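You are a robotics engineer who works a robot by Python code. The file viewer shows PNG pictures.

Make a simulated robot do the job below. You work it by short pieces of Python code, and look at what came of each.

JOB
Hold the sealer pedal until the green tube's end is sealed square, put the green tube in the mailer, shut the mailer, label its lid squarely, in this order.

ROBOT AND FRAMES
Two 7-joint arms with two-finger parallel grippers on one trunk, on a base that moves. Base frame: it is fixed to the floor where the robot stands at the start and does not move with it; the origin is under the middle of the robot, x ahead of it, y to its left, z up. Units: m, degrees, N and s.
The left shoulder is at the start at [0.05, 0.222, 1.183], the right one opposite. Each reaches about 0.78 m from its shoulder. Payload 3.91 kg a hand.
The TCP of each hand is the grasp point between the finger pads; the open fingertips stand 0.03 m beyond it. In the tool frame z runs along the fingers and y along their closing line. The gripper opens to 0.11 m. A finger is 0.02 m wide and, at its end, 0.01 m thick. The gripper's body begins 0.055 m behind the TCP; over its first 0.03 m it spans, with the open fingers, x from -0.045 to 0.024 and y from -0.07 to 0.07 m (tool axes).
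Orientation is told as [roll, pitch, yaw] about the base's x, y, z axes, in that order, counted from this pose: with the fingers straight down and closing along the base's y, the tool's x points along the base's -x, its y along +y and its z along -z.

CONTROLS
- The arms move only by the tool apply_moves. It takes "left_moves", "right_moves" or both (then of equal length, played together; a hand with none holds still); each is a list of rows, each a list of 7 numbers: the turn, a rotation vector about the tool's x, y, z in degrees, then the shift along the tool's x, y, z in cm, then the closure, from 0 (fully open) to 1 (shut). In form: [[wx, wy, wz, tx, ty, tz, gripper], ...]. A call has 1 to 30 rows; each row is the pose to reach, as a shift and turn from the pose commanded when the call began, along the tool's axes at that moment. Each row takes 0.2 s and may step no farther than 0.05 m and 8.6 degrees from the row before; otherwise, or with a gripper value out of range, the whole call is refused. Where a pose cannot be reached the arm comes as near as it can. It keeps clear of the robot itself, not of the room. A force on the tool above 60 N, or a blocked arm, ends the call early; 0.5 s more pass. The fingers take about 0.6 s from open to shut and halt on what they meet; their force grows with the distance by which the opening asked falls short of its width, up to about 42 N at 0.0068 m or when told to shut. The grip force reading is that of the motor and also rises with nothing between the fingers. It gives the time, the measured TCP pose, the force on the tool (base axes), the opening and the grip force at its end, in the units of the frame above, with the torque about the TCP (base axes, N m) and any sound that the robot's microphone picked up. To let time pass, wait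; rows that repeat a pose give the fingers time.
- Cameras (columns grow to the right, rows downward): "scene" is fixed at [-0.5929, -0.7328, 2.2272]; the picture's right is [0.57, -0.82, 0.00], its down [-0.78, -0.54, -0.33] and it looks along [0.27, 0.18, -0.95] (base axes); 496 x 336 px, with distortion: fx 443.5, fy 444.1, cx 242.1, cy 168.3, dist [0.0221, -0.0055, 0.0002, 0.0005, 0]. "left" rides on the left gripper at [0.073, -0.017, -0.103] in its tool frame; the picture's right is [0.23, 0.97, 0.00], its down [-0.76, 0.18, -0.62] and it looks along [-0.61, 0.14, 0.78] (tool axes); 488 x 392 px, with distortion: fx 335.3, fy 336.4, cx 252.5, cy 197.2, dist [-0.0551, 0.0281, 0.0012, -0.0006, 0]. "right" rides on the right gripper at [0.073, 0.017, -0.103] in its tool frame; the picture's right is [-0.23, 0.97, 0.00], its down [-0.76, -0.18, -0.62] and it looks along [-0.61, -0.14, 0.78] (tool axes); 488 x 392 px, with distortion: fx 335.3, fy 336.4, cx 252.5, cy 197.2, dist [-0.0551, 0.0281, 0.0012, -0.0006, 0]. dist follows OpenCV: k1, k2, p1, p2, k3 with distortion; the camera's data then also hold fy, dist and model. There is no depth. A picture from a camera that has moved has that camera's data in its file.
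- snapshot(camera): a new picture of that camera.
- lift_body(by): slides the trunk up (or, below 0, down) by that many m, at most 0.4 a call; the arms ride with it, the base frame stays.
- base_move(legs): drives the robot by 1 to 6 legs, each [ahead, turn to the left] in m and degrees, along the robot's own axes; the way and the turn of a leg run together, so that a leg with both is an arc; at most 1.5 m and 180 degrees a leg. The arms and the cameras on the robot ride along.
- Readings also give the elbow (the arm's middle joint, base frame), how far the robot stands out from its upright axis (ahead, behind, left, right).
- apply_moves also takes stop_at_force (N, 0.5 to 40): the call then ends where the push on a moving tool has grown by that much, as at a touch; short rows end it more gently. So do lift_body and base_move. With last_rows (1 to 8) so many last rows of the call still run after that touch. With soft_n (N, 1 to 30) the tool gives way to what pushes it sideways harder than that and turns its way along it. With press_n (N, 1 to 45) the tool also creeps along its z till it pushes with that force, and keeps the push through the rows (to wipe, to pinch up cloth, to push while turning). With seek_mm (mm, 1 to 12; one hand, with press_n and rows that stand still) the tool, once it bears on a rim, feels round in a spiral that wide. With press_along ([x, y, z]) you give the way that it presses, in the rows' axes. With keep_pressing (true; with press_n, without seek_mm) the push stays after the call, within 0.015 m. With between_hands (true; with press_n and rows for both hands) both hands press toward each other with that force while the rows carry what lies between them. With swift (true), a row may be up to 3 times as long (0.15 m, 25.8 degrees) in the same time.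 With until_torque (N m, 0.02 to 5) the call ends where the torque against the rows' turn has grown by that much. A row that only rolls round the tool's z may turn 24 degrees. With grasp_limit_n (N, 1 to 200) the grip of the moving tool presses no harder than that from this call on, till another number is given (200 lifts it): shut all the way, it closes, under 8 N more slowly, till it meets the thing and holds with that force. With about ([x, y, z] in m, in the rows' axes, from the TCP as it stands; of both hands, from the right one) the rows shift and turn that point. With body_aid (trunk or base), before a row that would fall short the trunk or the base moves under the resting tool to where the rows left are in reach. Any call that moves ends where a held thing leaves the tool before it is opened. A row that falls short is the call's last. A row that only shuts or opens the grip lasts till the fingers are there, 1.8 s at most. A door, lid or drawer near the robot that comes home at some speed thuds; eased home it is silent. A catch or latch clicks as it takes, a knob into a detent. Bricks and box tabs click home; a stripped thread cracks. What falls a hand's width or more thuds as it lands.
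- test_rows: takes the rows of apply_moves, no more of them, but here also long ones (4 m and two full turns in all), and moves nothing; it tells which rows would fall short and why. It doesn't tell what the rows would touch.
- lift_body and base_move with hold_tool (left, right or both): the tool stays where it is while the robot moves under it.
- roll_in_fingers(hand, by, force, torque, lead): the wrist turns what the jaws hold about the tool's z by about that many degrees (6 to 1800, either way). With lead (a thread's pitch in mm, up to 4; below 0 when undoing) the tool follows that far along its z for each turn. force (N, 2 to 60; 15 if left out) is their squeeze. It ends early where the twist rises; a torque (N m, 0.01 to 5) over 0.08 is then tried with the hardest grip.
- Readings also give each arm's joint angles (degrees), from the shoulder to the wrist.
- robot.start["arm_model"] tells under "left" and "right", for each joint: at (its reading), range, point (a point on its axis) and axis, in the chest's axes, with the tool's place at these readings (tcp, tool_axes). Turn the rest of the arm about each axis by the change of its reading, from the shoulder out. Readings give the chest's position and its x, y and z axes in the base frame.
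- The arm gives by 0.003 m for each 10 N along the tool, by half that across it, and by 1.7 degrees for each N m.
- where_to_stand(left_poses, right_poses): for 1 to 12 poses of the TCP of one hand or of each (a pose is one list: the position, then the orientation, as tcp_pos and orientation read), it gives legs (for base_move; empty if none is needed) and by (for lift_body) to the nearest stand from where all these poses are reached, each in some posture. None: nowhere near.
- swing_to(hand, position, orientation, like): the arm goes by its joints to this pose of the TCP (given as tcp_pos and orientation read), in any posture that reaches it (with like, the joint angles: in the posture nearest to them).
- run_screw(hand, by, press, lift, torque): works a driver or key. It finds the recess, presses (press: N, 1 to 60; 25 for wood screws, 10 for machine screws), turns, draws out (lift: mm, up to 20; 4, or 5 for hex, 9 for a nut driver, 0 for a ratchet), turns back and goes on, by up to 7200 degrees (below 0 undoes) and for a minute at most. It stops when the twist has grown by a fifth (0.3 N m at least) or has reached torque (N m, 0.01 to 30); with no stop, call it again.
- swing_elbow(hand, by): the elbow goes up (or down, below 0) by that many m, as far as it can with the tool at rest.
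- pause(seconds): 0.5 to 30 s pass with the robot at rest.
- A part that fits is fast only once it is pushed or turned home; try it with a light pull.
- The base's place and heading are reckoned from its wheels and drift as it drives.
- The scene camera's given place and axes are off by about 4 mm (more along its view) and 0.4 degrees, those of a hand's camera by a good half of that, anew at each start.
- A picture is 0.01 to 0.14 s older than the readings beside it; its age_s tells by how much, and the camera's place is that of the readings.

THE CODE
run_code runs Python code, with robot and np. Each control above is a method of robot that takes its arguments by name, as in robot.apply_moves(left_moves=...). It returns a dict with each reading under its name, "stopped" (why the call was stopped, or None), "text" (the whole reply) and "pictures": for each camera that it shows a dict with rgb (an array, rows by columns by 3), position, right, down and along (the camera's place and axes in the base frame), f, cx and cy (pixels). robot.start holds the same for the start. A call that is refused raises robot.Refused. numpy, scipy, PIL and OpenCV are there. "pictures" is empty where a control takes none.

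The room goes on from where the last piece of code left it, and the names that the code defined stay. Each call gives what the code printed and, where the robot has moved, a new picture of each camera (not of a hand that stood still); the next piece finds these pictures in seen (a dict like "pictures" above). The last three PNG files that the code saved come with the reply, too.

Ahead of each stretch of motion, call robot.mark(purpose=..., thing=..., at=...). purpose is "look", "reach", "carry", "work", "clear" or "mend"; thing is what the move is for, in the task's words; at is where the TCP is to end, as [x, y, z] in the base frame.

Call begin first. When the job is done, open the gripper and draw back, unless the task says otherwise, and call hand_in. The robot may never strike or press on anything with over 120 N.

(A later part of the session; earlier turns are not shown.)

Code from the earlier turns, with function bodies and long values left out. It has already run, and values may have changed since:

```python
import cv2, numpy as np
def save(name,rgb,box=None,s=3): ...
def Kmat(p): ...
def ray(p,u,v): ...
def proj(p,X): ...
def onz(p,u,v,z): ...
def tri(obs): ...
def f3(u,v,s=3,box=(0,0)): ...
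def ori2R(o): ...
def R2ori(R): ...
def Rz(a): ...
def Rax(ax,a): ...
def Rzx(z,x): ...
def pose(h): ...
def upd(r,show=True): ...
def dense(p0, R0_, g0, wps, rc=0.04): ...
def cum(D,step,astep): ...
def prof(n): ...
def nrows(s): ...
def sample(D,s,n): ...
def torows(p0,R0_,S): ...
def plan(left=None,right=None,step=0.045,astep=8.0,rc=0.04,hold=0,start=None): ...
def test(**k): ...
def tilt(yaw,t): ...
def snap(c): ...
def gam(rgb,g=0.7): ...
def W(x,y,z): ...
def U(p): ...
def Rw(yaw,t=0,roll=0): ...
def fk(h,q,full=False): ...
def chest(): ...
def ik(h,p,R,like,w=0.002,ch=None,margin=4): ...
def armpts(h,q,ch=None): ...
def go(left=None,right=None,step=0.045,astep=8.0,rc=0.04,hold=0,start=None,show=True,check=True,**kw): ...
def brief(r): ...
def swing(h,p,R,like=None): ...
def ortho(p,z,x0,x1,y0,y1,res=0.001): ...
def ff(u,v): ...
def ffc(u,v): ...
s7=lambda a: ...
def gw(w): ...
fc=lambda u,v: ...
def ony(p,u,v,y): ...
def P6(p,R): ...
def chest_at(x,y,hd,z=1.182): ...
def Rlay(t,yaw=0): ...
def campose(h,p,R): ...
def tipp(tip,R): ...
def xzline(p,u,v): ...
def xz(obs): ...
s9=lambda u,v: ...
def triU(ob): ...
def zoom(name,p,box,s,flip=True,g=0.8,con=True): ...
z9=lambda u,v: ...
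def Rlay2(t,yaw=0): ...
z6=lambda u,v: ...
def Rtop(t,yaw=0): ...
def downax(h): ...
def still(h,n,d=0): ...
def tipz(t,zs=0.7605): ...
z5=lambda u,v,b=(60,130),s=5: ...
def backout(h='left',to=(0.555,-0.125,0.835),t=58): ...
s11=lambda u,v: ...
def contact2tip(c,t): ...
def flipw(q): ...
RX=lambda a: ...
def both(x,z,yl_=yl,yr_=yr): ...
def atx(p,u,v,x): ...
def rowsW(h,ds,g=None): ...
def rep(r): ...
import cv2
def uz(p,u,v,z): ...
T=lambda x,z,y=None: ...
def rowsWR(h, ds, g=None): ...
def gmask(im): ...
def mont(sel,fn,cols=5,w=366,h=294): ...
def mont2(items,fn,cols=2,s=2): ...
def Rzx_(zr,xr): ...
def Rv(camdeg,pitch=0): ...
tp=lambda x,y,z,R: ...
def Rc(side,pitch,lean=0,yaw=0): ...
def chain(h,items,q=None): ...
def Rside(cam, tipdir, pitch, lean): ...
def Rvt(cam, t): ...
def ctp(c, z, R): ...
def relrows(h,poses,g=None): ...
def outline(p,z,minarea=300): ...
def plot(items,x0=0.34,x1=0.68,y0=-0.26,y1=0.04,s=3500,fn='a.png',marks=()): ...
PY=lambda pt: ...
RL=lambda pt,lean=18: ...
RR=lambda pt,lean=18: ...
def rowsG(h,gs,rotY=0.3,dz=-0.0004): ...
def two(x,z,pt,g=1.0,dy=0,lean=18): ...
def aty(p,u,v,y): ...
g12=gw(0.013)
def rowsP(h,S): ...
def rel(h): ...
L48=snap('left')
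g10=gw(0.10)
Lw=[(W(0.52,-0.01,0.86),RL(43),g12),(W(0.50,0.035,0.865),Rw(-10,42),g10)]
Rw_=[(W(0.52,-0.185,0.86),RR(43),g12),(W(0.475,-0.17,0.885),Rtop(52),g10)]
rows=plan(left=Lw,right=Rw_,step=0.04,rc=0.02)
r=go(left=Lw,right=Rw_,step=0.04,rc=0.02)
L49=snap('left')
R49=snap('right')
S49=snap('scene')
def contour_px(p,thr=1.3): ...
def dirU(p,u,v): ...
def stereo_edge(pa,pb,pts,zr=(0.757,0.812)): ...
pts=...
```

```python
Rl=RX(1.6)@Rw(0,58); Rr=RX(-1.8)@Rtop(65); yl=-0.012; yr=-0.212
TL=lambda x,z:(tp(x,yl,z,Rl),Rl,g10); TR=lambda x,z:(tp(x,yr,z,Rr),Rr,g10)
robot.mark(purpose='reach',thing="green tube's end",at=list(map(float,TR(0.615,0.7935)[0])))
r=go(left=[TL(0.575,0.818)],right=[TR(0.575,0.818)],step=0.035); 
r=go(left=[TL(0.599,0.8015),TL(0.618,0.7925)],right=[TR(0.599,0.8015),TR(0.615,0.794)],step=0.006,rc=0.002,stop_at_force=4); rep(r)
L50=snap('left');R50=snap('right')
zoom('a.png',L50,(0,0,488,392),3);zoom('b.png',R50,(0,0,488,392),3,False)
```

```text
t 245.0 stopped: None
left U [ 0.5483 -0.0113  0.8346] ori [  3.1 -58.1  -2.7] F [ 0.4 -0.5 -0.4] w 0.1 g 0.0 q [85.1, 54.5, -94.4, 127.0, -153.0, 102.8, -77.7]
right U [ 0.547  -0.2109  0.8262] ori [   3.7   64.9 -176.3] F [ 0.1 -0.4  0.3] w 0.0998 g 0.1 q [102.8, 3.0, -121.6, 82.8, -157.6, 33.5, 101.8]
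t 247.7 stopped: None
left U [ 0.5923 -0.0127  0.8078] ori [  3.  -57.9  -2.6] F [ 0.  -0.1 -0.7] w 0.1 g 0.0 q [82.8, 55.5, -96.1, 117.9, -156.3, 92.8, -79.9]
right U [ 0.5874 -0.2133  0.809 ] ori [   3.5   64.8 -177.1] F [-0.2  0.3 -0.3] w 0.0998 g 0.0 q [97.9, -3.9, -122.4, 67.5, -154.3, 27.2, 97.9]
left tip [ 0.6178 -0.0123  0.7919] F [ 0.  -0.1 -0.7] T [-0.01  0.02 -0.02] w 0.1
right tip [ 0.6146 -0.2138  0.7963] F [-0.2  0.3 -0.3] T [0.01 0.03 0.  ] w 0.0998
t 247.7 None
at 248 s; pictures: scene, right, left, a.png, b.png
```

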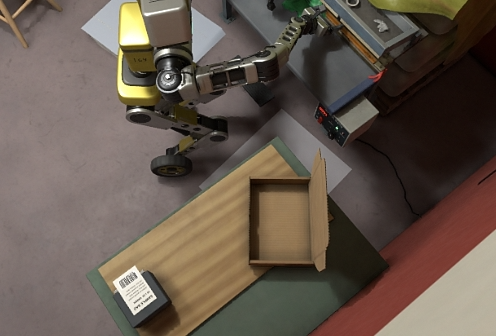

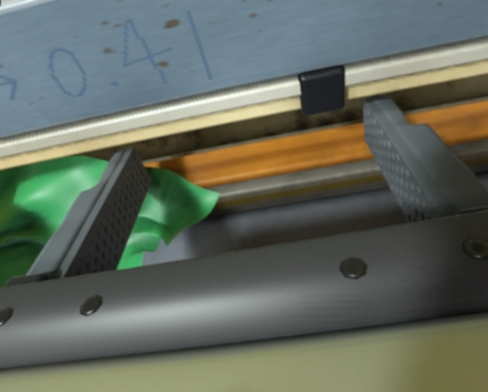

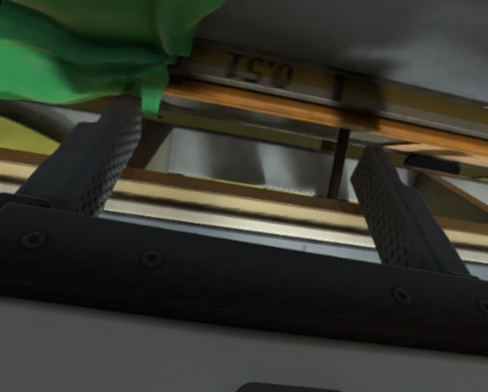

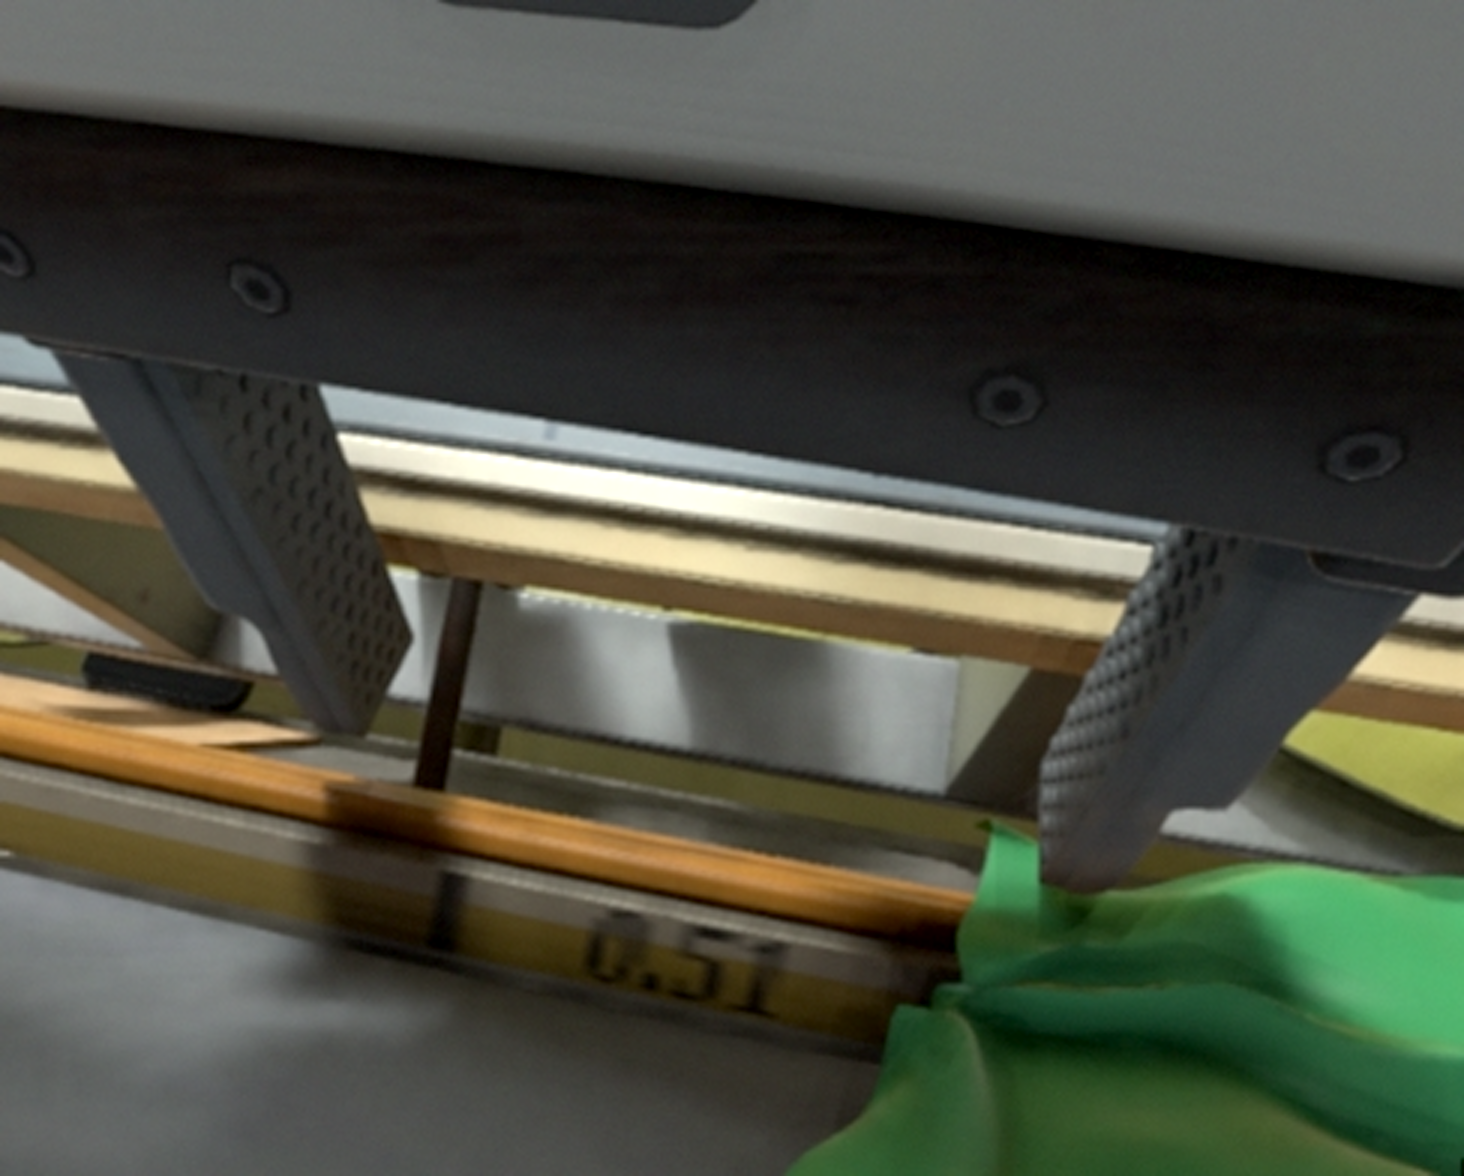

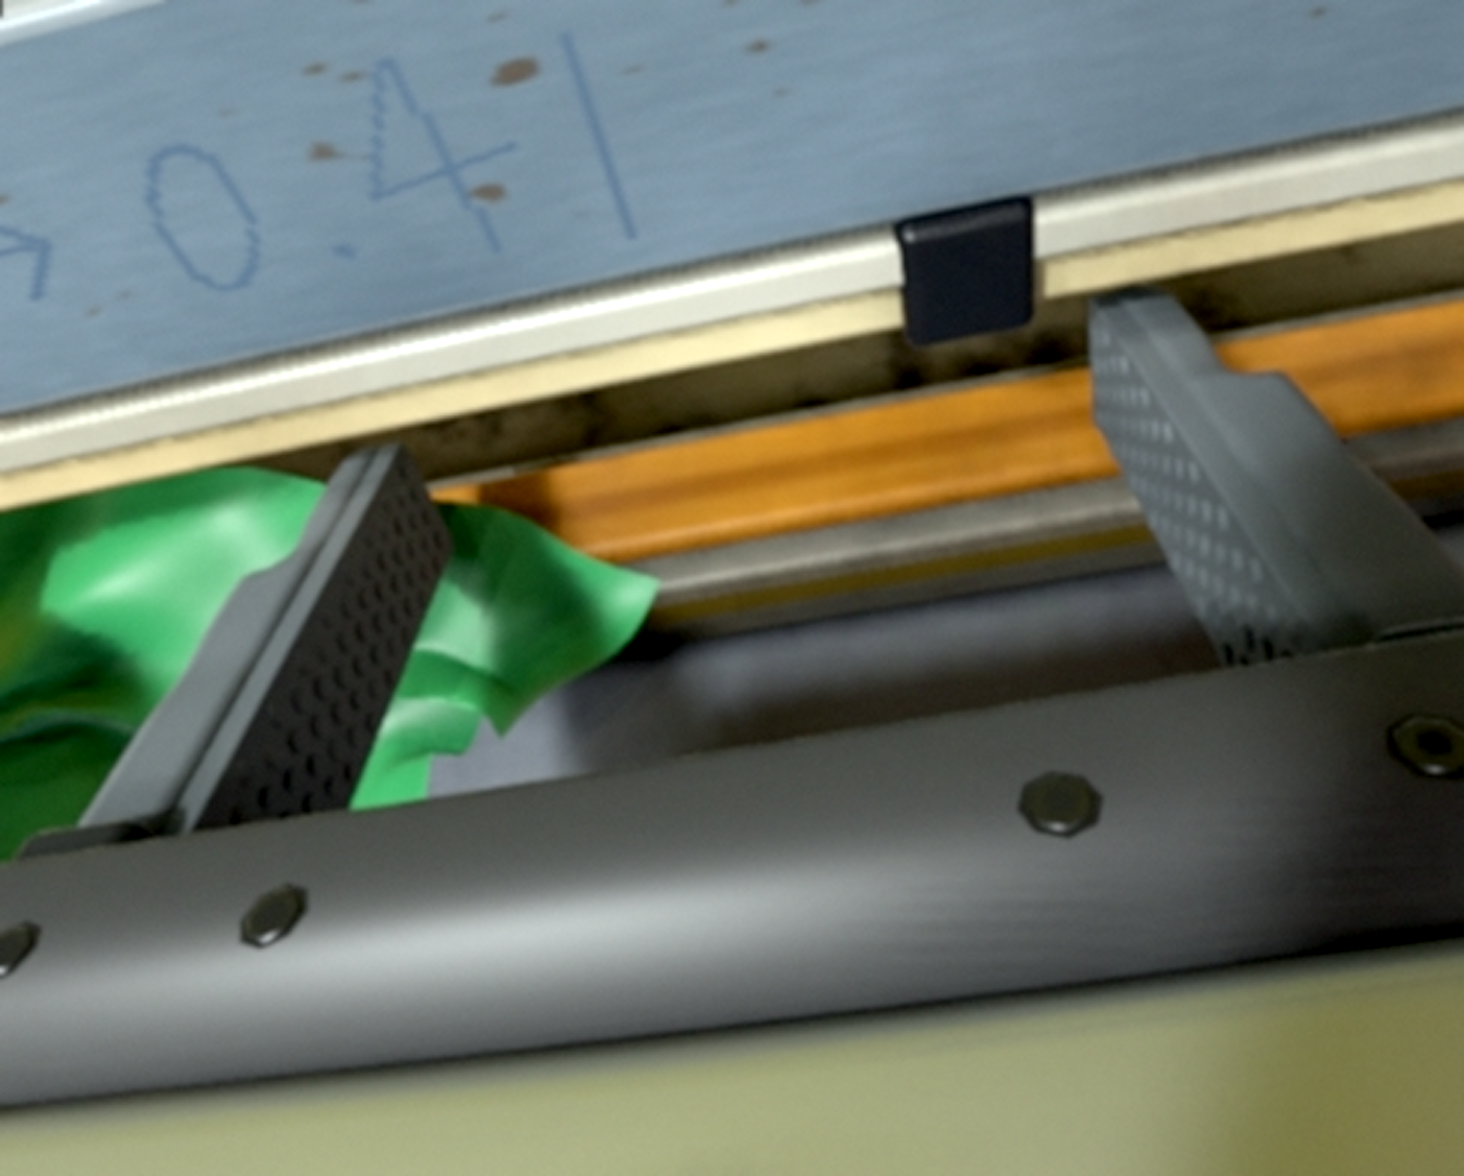

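```python
robot.mark(purpose='work',thing="green tube's end",at=list(map(float,pose('left')[0]+W(0,0,-0.003))))
r=robot.apply_moves(left_moves=still('left',2),press_n=7,press_along=downax('left'),keep_pressing=True); rep(r)
ds=[(0,0,-0.003),(0,0,-0.004),(0,0,-0.004),(0,0,-0.004)]+[(0.0035*k,-0.0006*k,-0.004) for k in range(1,6)]
robot.mark(purpose='work',thing="green tube's end",at=list(map(float,pose('right')[0]+W(0.016,-0.003,-0.007))))
r=robot.apply_moves(right_moves=rowsW('right',ds),press_n=8,press_along=downax('right'),keep_pressing=True); rep(r)
L51=snap('left');R51=snap('right')
zoom('a.png',L51,(0,0,488,392),3);zoom('b.png',R51,(0,0,488,392),3,False)
```

```text
left tip [ 0.6186 -0.0107  0.789 ] F [-0.4  0.9  3.1] T [-0.13 -0.08 -0.02] w 0.0998
right tip [ 0.6145 -0.2136  0.7964] F [ 1.3  0.3 -0.7] T [-0.01 -0.    0.  ] w 0.0998
t 248.6 None
left tip [ 0.6184 -0.0127  0.7878] F [-0.7  0.9  6.6] T [-0.33 -0.08 -0.01] w 0.0998
right tip [ 0.6336 -0.2158  0.7883] F [-1.   0.6  8.6] T [ 0.42 -0.18  0.1 ] w 0.0998
t 250.9 None
at 251 s; pictures: scene, right, left, a.png, b.png
```

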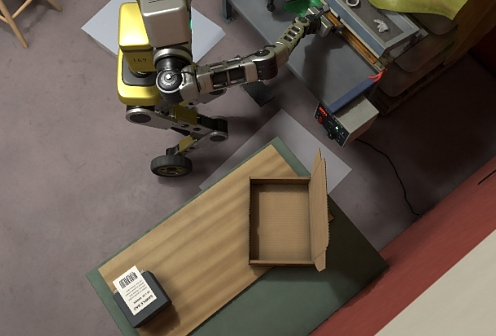

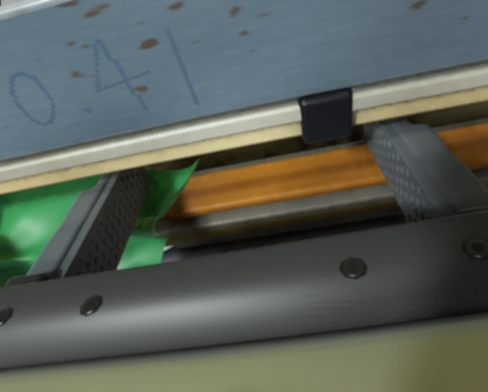

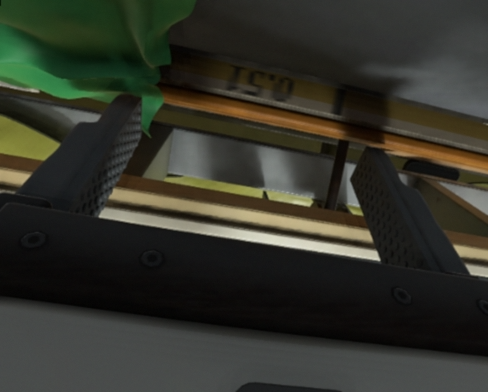

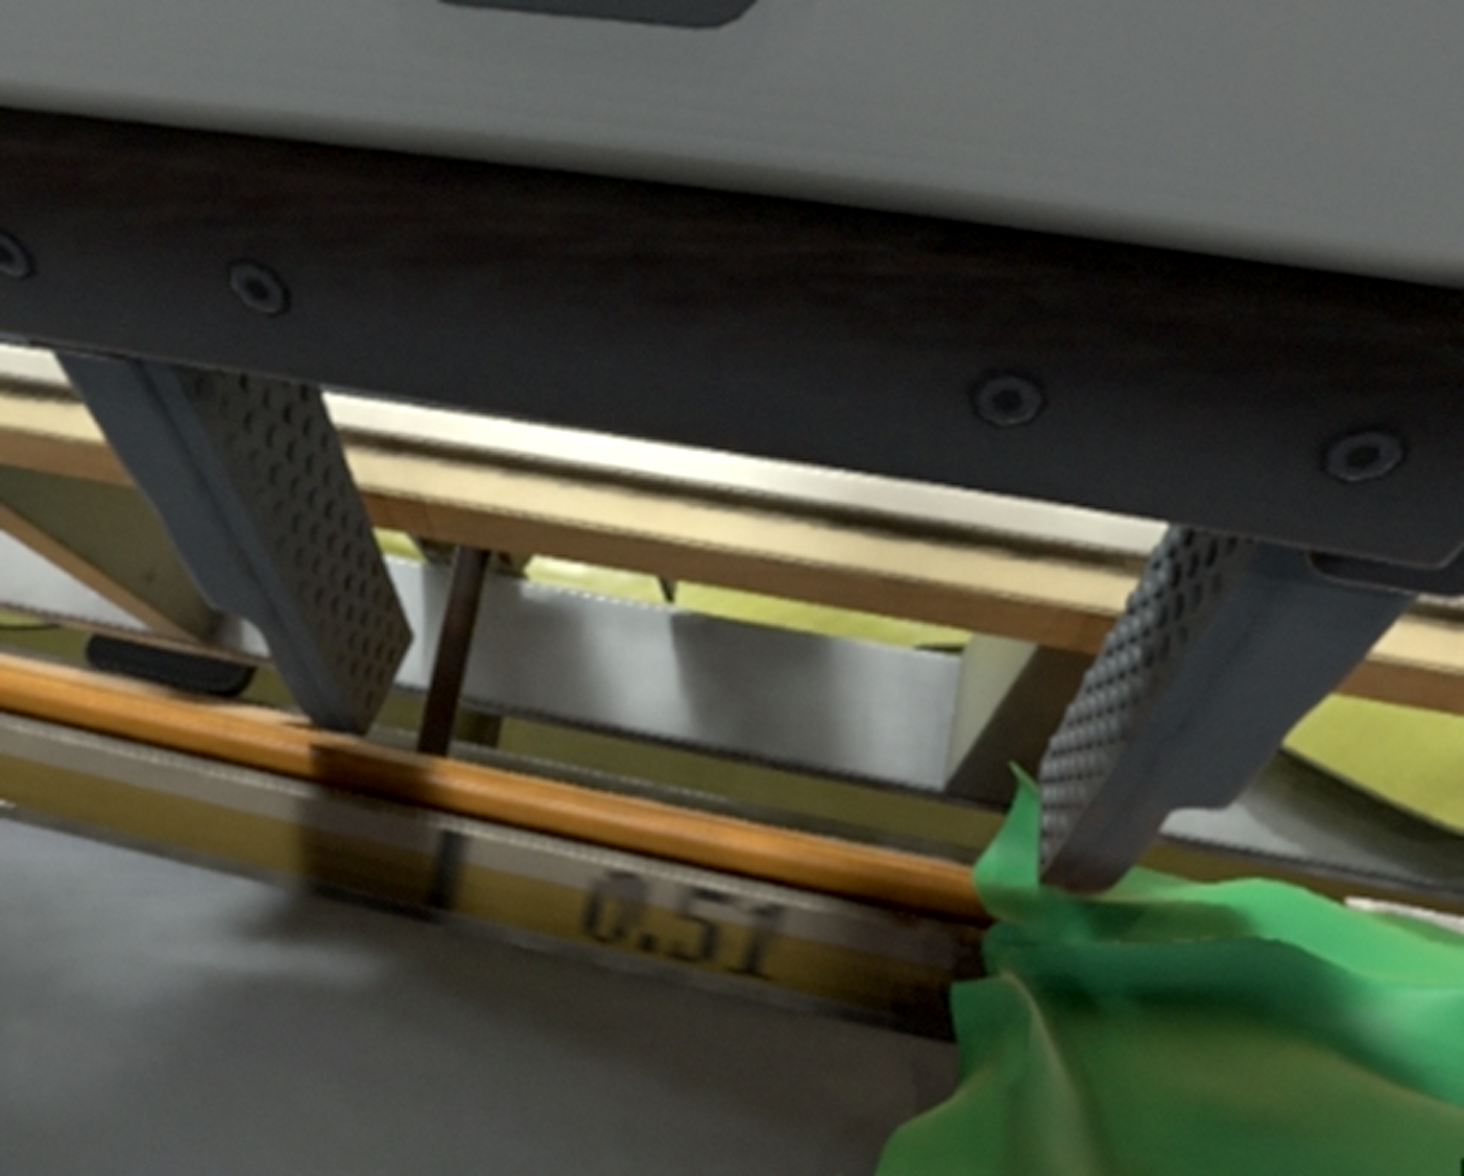

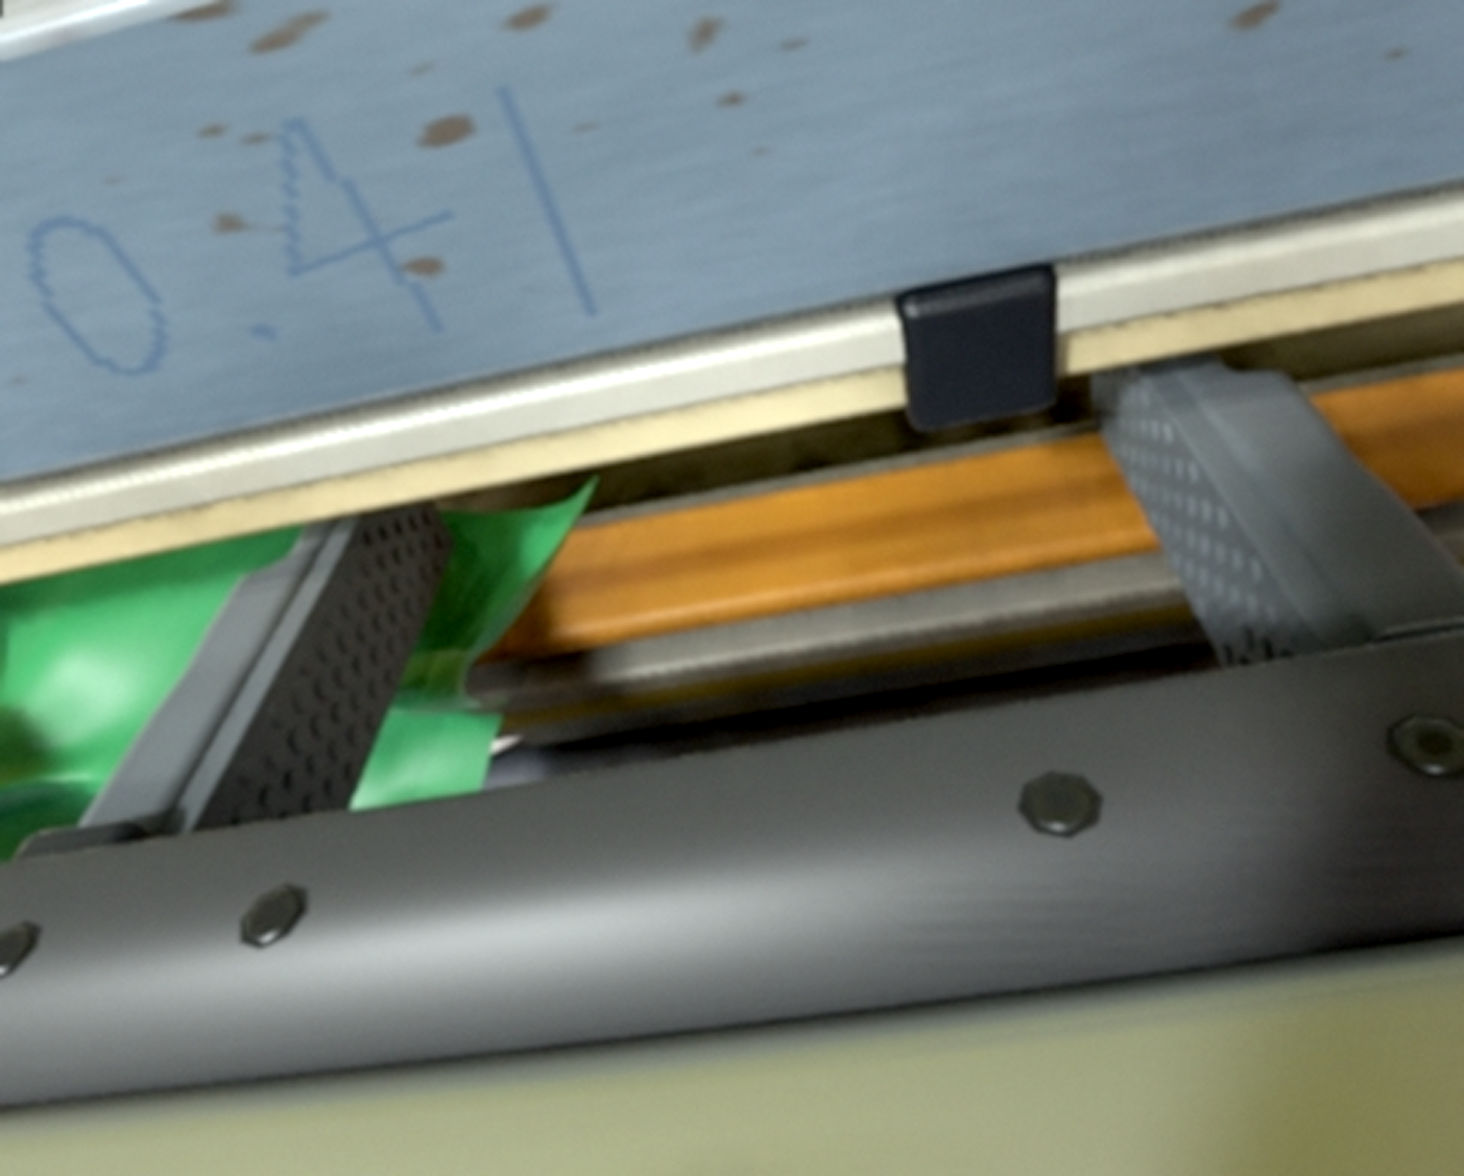

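```python
ds=[(-0.0005,0,0.002,1.5),(-0.003,0,0.0035,1.8),(-0.013,0,0.0095,1.8),(-0.035,0,0.021,1.8),(-0.07,0.005,0.04,1.8),(-0.10,0.01,0.055,1.8)]
robot.mark(purpose='clear',thing="green tube's end",at=list(map(float,pose('right')[0]+W(-0.10,0.01,0.055))))
r=robot.apply_moves(right_moves=rowsWR('right',ds)); rep(r)
L52=snap('left');R52=snap('right');S52=snap('scene')
zoom('a.png',L52,(0,0,488,392),3);zoom('b.png',R52,(0,0,488,392),3,False);zoom('c.png',S52,(250,0,350,60),14,False)
```

```text
left tip [ 0.6187 -0.0131  0.7878] F [-0.6  1.7  7.1] T [-0.34 -0.12 -0.05] w 0.0998
right tip [ 0.5323 -0.2025  0.8396] F [0.1 0.3 0. ] T [-0.03  0.01  0.01] w 0.0998
t 253.2 None
at 253 s; pictures: scene, right, a.png, b.png, c.png
```

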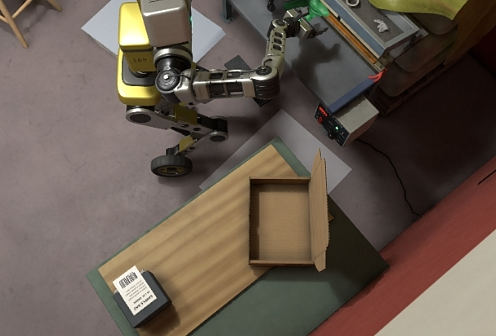

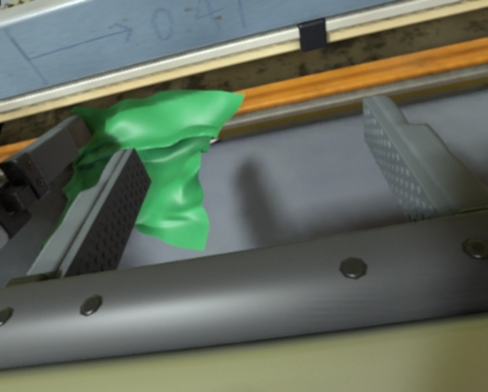

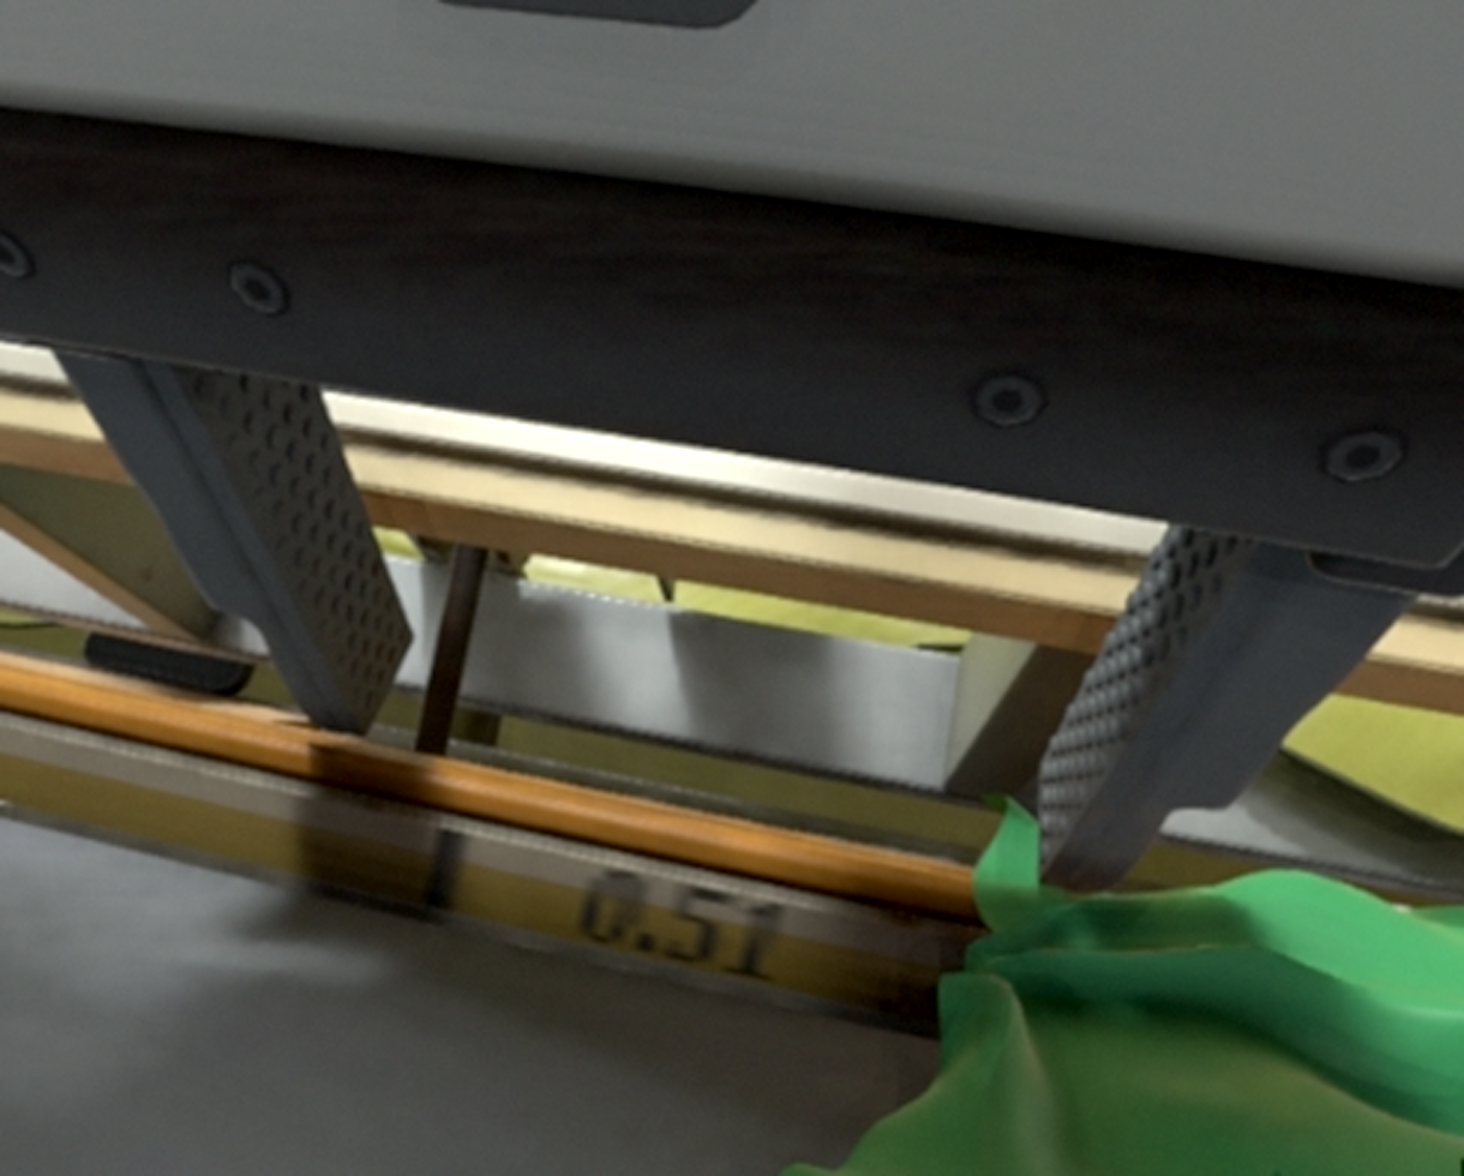

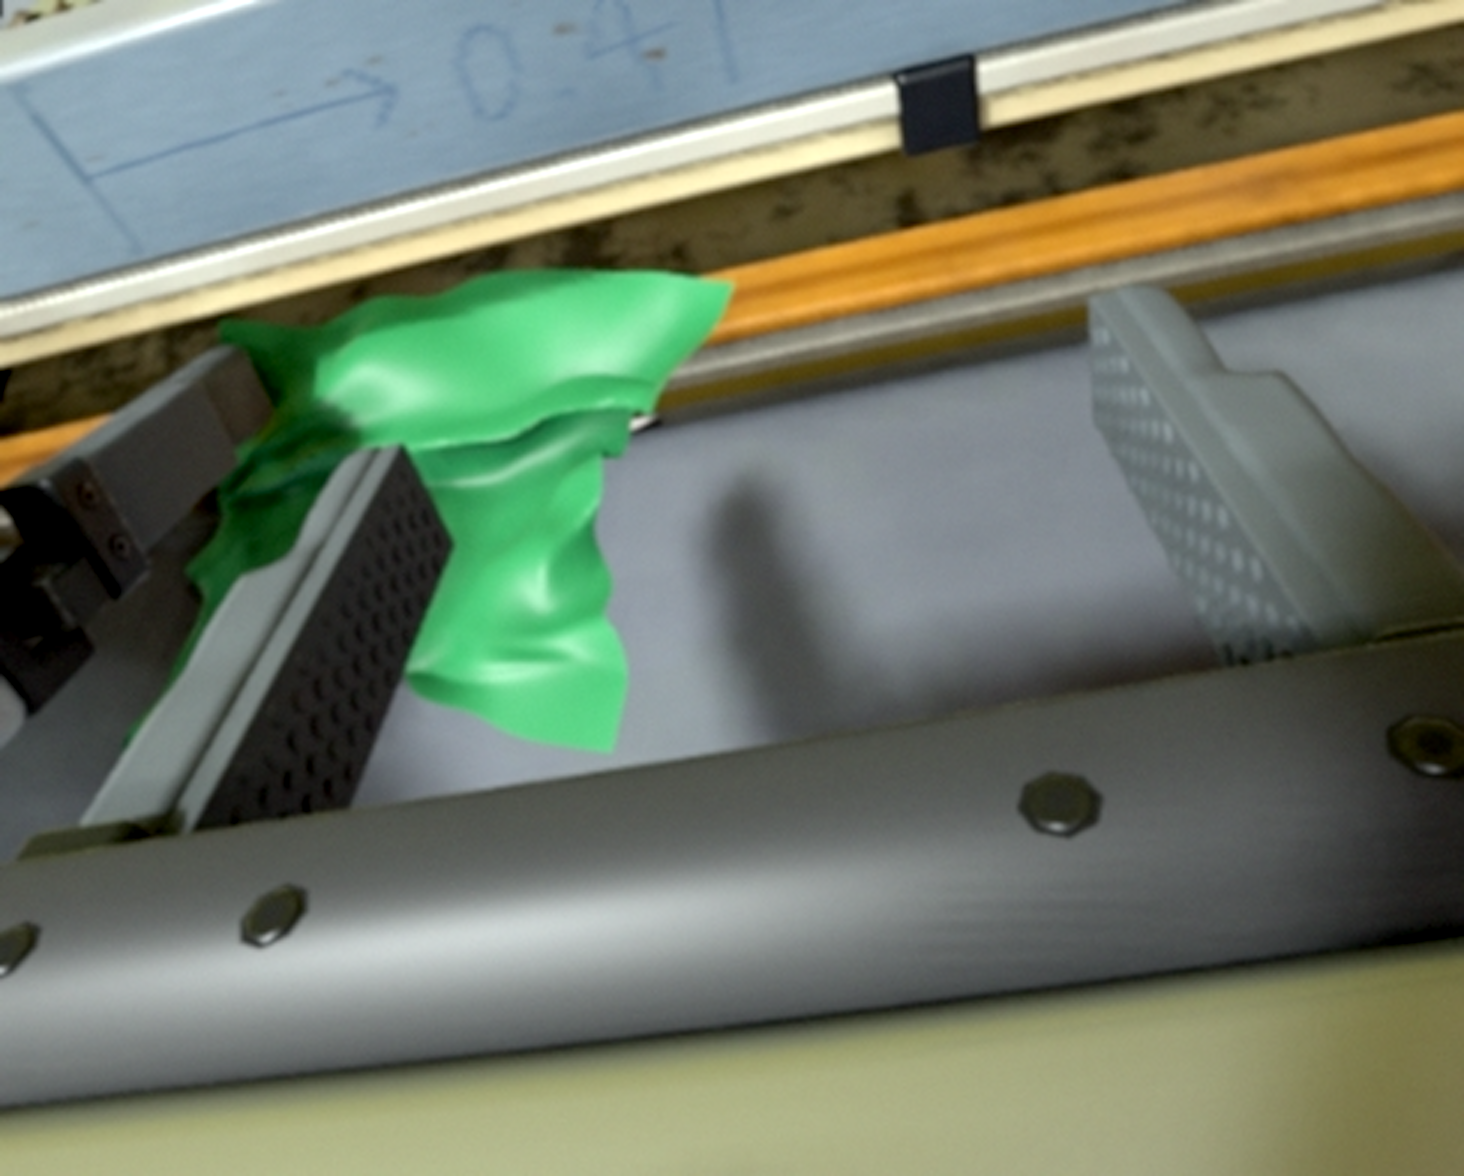

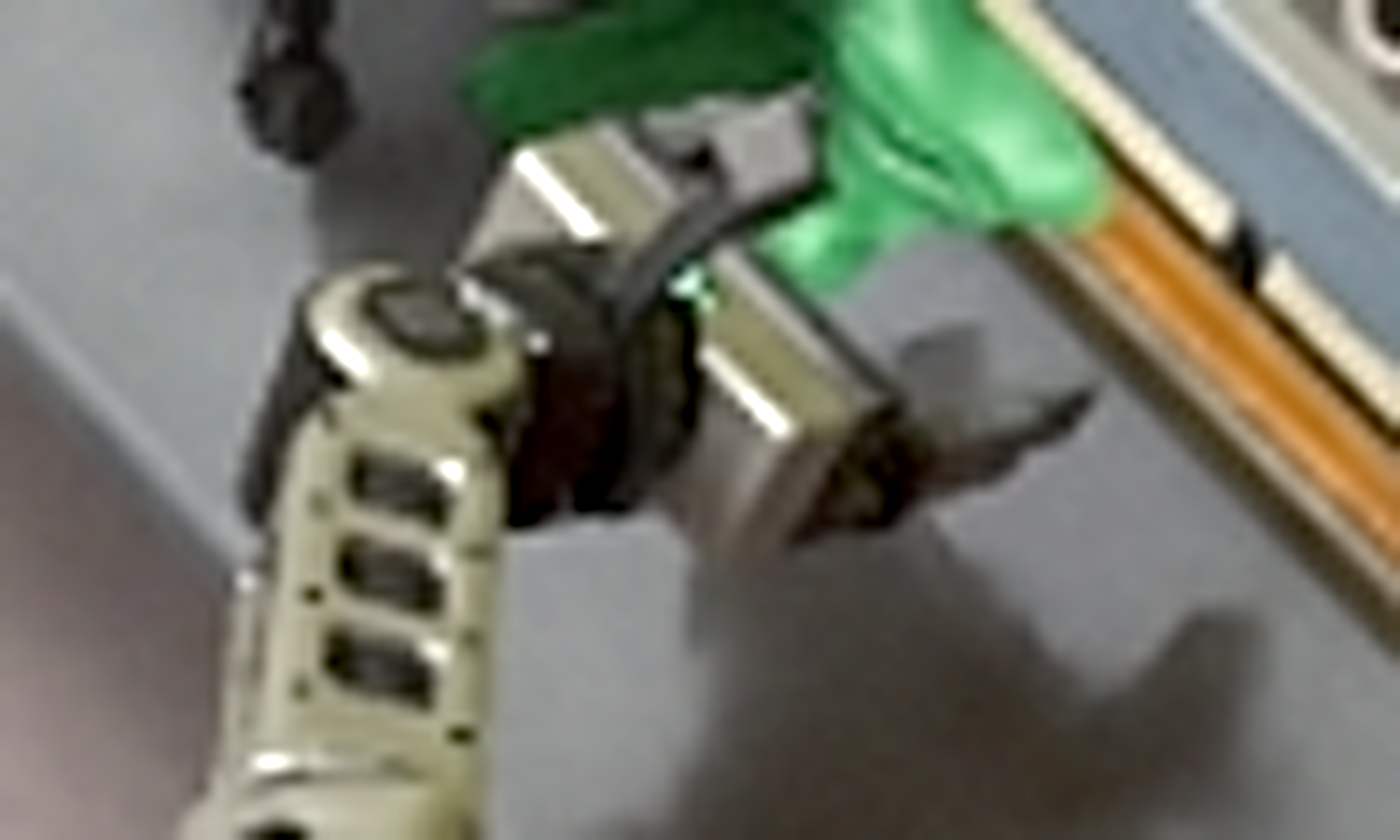

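```python
pts=[(218,322),(310,327),(380,297),(430,297),(500,272),(580,270),(660,272),(733,283),(700,345),(662,385),(652,413),(628,430)]
for pt in pts: print(pt,uz(R52,pt[0]/3,pt[1]/3,0.78),uz(R52,pt[0]/3,pt[1]/3,0.787))
print('strip',uz(R52,800/3,255/3,0.779),uz(R52,800/3,322/3,0.779))
print('corner+',triU([(R52,218/3,322/3),(L52,*ff(995,795))]))
print('corner-',triU([(R52,733/3,283/3),(S52,250+1118/14,205/14)]))
for pt,s in zip(pts[1:5],stereo_edge(R52,L52,[(u/3,v/3) for u,v in pts[1:5]])): print(pt,[np.round(x,4) for x in s])
plot([(outline(R52,0.781),'blue')],x0=0.46,x1=0.68,s=4500)
```

```text
(218, 322) [ 0.6526 -0.0456  0.78  ] [ 0.6444 -0.0523  0.787 ]
(310, 327) [ 0.6417 -0.0759  0.78  ] [ 0.634  -0.0814  0.787 ]
(380, 297) [ 0.6463 -0.0963  0.78  ] [ 0.6384 -0.1011  0.787 ]
(430, 297) [ 0.6416 -0.1113  0.78  ] [ 0.6339 -0.1155  0.787 ]
(500, 272) [ 0.6444 -0.1312  0.78  ] [ 0.6366 -0.1346  0.787 ]
(580, 270) [ 0.6381 -0.1535  0.78  ] [ 0.6306 -0.156   0.787 ]
(660, 272) [ 0.6309 -0.1746  0.78  ] [ 0.6236 -0.1764  0.787 ]
(733, 283) [ 0.6216 -0.1927  0.78  ] [ 0.6147 -0.1938  0.787 ]
(700, 345) [ 0.6046 -0.1831  0.78  ] [ 0.5983 -0.1845  0.787 ]
(662, 385) [ 0.5951 -0.1732  0.78  ] [ 0.5892 -0.175   0.787 ]
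(652, 413) [ 0.5877 -0.1704  0.78  ] [ 0.5821 -0.1722  0.787 ]
(628, 430) [ 0.5843 -0.1644  0.78  ] [ 0.5788 -0.1665  0.787 ]
strip [ 0.6267 -0.2099  0.779 ] [ 0.6057 -0.2074  0.779 ]
corner+ (array([ 0.6395, -0.0573,  0.7895]), 0.002)
corner- (array([ 0.6179, -0.1931,  0.7843]), 0.0004)
(310, 327) [array([ 0.648 , -0.0713,  0.7742]), array([ 0.6583, -0.0639,  0.7648])]
(380, 297) [array([ 0.6466, -0.0962,  0.7797])]
(430, 297) [array([ 0.6362, -0.1143,  0.785 ])]
(500, 272) [array([ 0.6403, -0.1331,  0.7837])]
at 253 s; pictures: a.png
```

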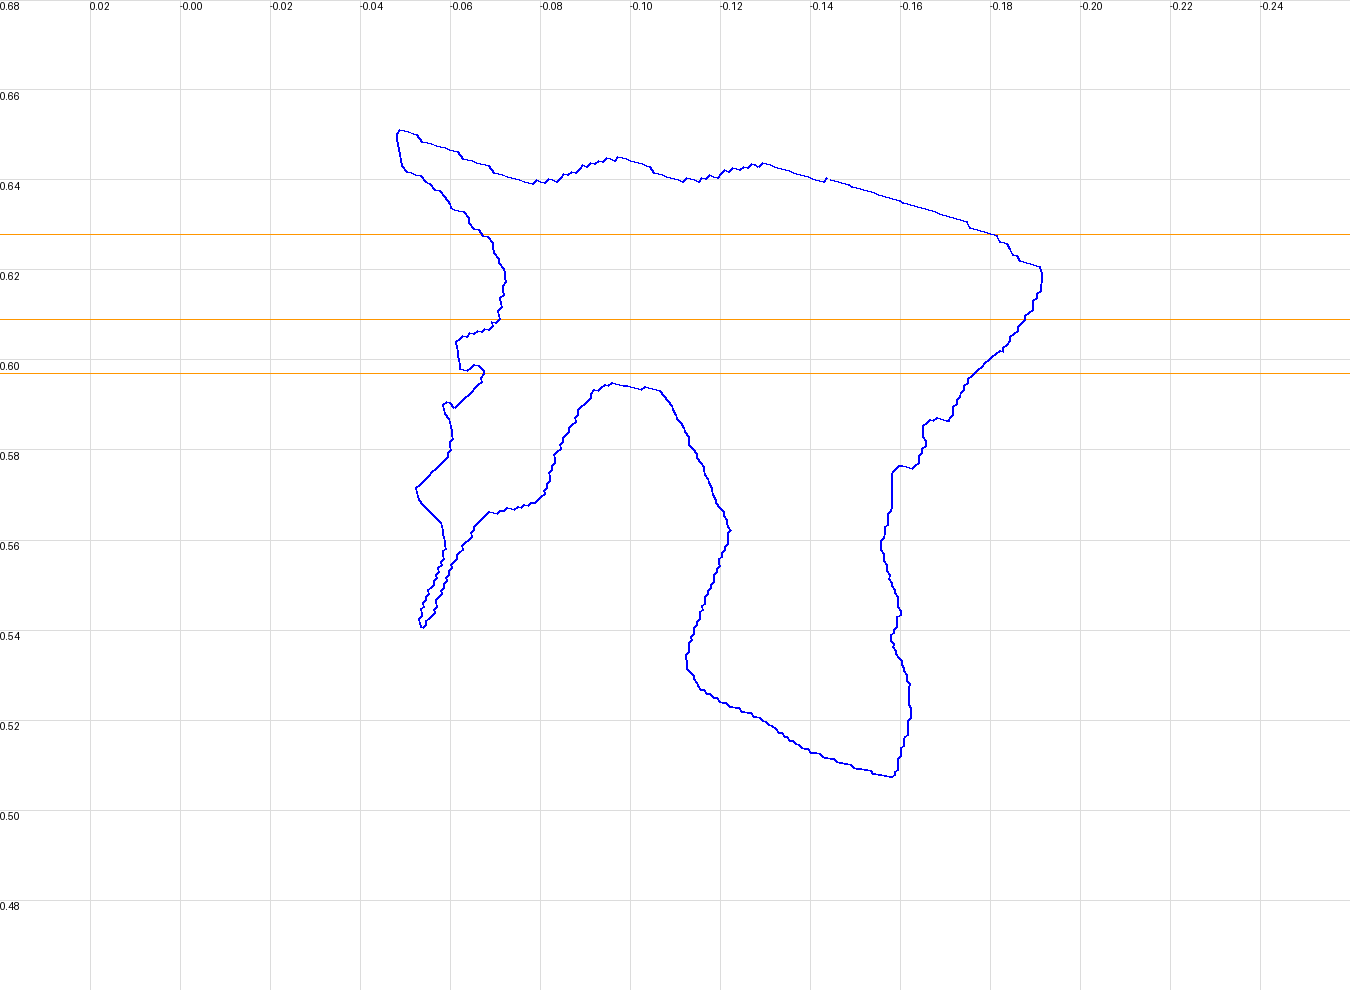

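```python
yr=-0.2325
robot.mark(purpose='reach',thing="green tube's end",at=list(map(float,TR(0.615,0.7935)[0])))
r=go(right=[TR(0.585,0.812),TR(0.600,0.8015),TR(0.6145,0.7935)],step=0.02,rc=0.004); rep(r)
R53=snap('right'); zoom('a.png',R53,(0,0,488,392),3,False)
```

```text
t 255.2 stopped: None
left U [ 0.593  -0.0131  0.8033] ori [  1.  -58.8  -1. ] F [0.3 0.9 8.4] w 0.0997 g 0.1 q [81.8, 55.5, -96.4, 117.8, -158.2, 92.1, -78.2]
right U [ 0.5887 -0.233   0.8055] ori [   3.5   65.  -177. ] F [-0.3  1.   0. ] w 0.0998 g 0.2 q [94.5, -0.4, -118.0, 66.3, -153.9, 25.7, 90.6]
left tip [ 0.6187 -0.0131  0.7878] F [0.3 0.9 8.4] T [-0.33 -0.11 -0.04] w 0.0997
right tip [ 0.6159 -0.2334  0.7928] F [-0.3  1.   0. ] T [-0.01  0.01  0.02] w 0.0998
t 255.2 None
at 255 s; pictures: scene, right, a.png
```

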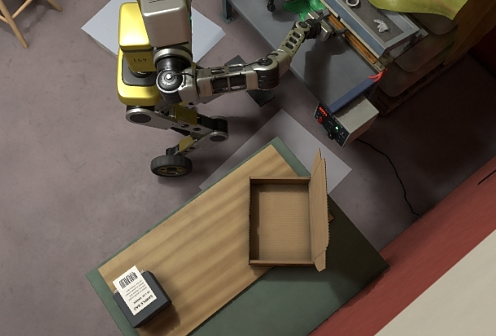

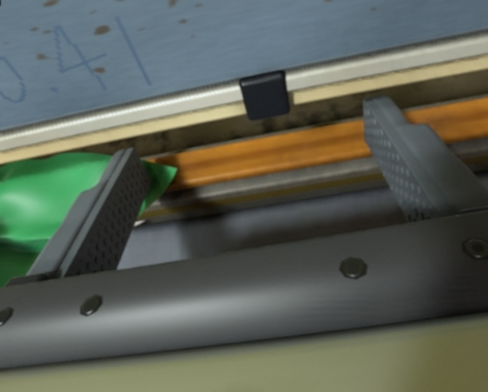

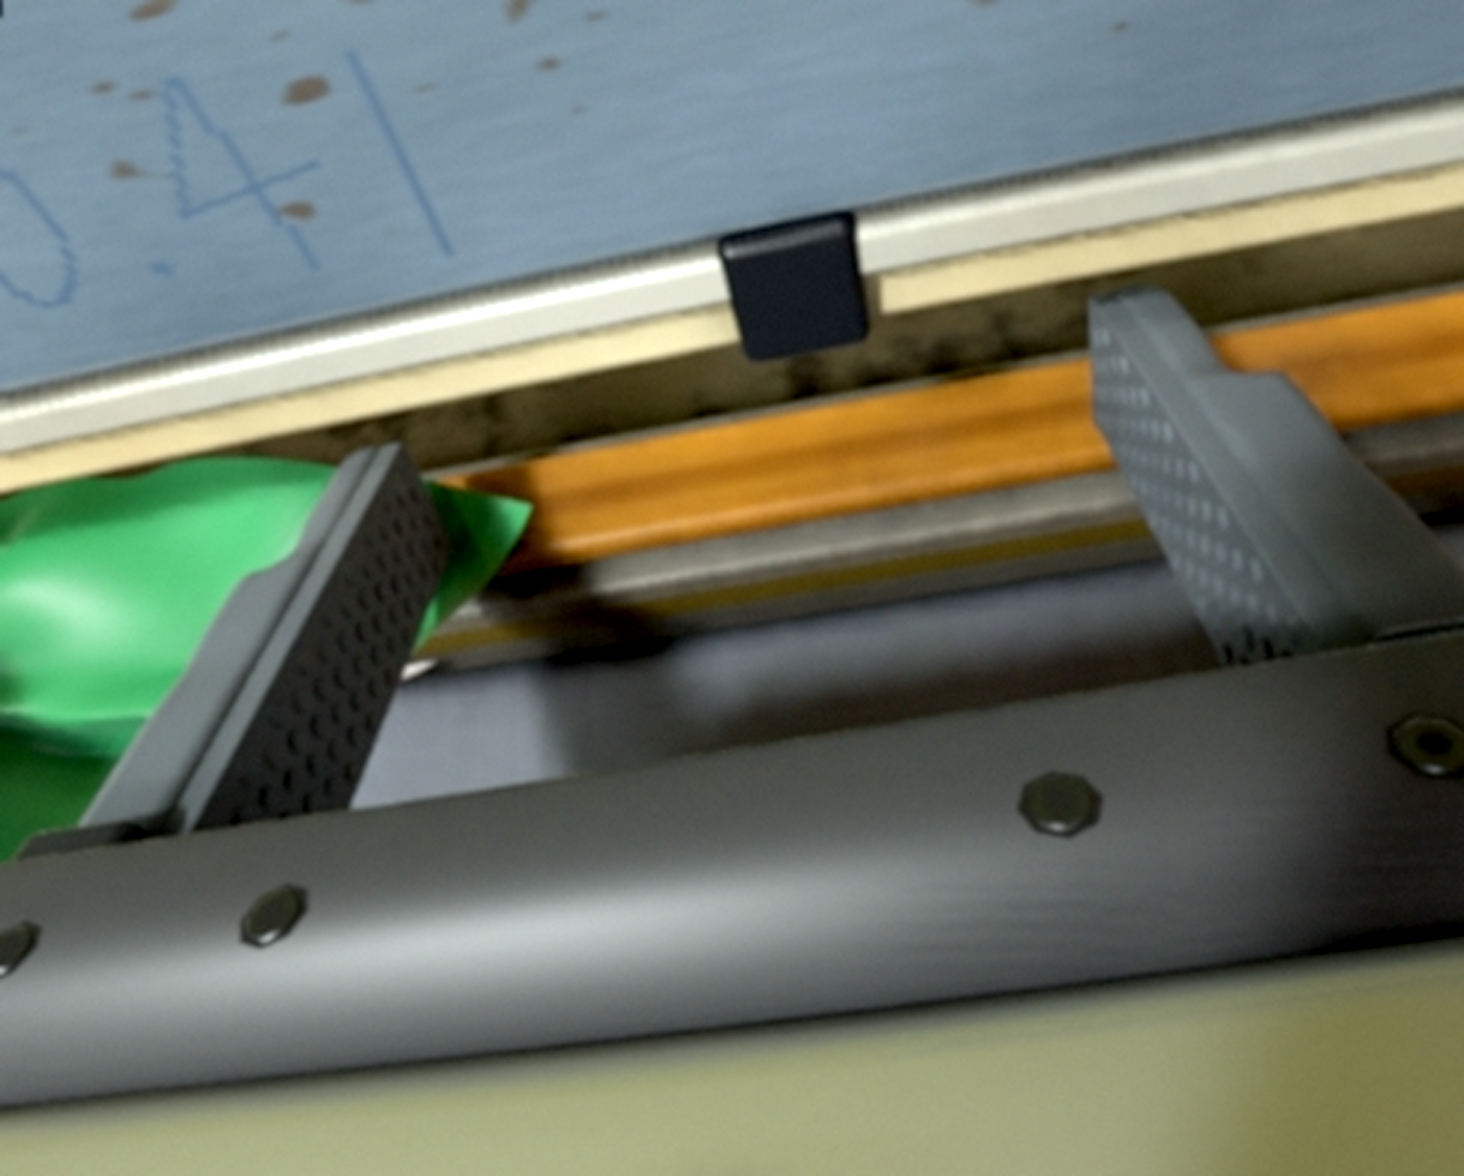

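```python
ds=[(0,0,-0.002),(0,0,-0.002),(0,0,-0.002)]+[(0.0034*k,-0.0009*k,-0.002) for k in range(1,6)]
robot.mark(purpose='work',thing="green tube's end",at=list(map(float,pose('right')[0]+W(0.017,-0.004,-0.004))))
r=robot.apply_moves(right_moves=rowsW('right',ds),press_n=9,press_along=downax('right'),keep_pressing=True); rep(r)
R54=snap('right'); zoom('a.png',R54,(0,0,488,392),3,False)
ds=[(0,0,0.0022,1.5),(-0.002,0,0.004,1.8),(-0.013,0,0.010,1.8),(-0.035,0,0.022,1.8),(-0.07,0.025,0.042,1.8),(-0.10,0.05,0.062,1.8)]
robot.mark(purpose='clear',thing="green tube's end",at=list(map(float,pose('right')[0]+W(-0.10,0.05,0.062))))
r=robot.apply_moves(right_moves=rowsWR('right',ds)); rep(r)
L55=snap('left');R55=snap('right');S55=snap('scene')
zoom('c.png',L55,(0,0,488,392),3);zoom('b.png',R55,(0,0,488,392),3,False)
```

```text
left tip [ 0.6185 -0.0131  0.7878] F [ 0.5 -0.6  6.6] T [-0.32 -0.15  0.02] w 0.0998
right tip [ 0.6339 -0.2361  0.7883] F [-2.   2.3  8.5] T [ 0.48 -0.16  0.11] w 0.0998
t 257.2 None
left tip [ 0.6186 -0.0132  0.7878] F [-0.1  1.4  8.1] T [-0.38 -0.13  0.01] w 0.0998
right tip [ 0.5337 -0.1853  0.8444] F [0.4 0.8 0. ] T [0.01 0.   0.02] w 0.0996
t 258.7 None
at 259 s; pictures: scene, right, a.png, c.png, b.png
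```

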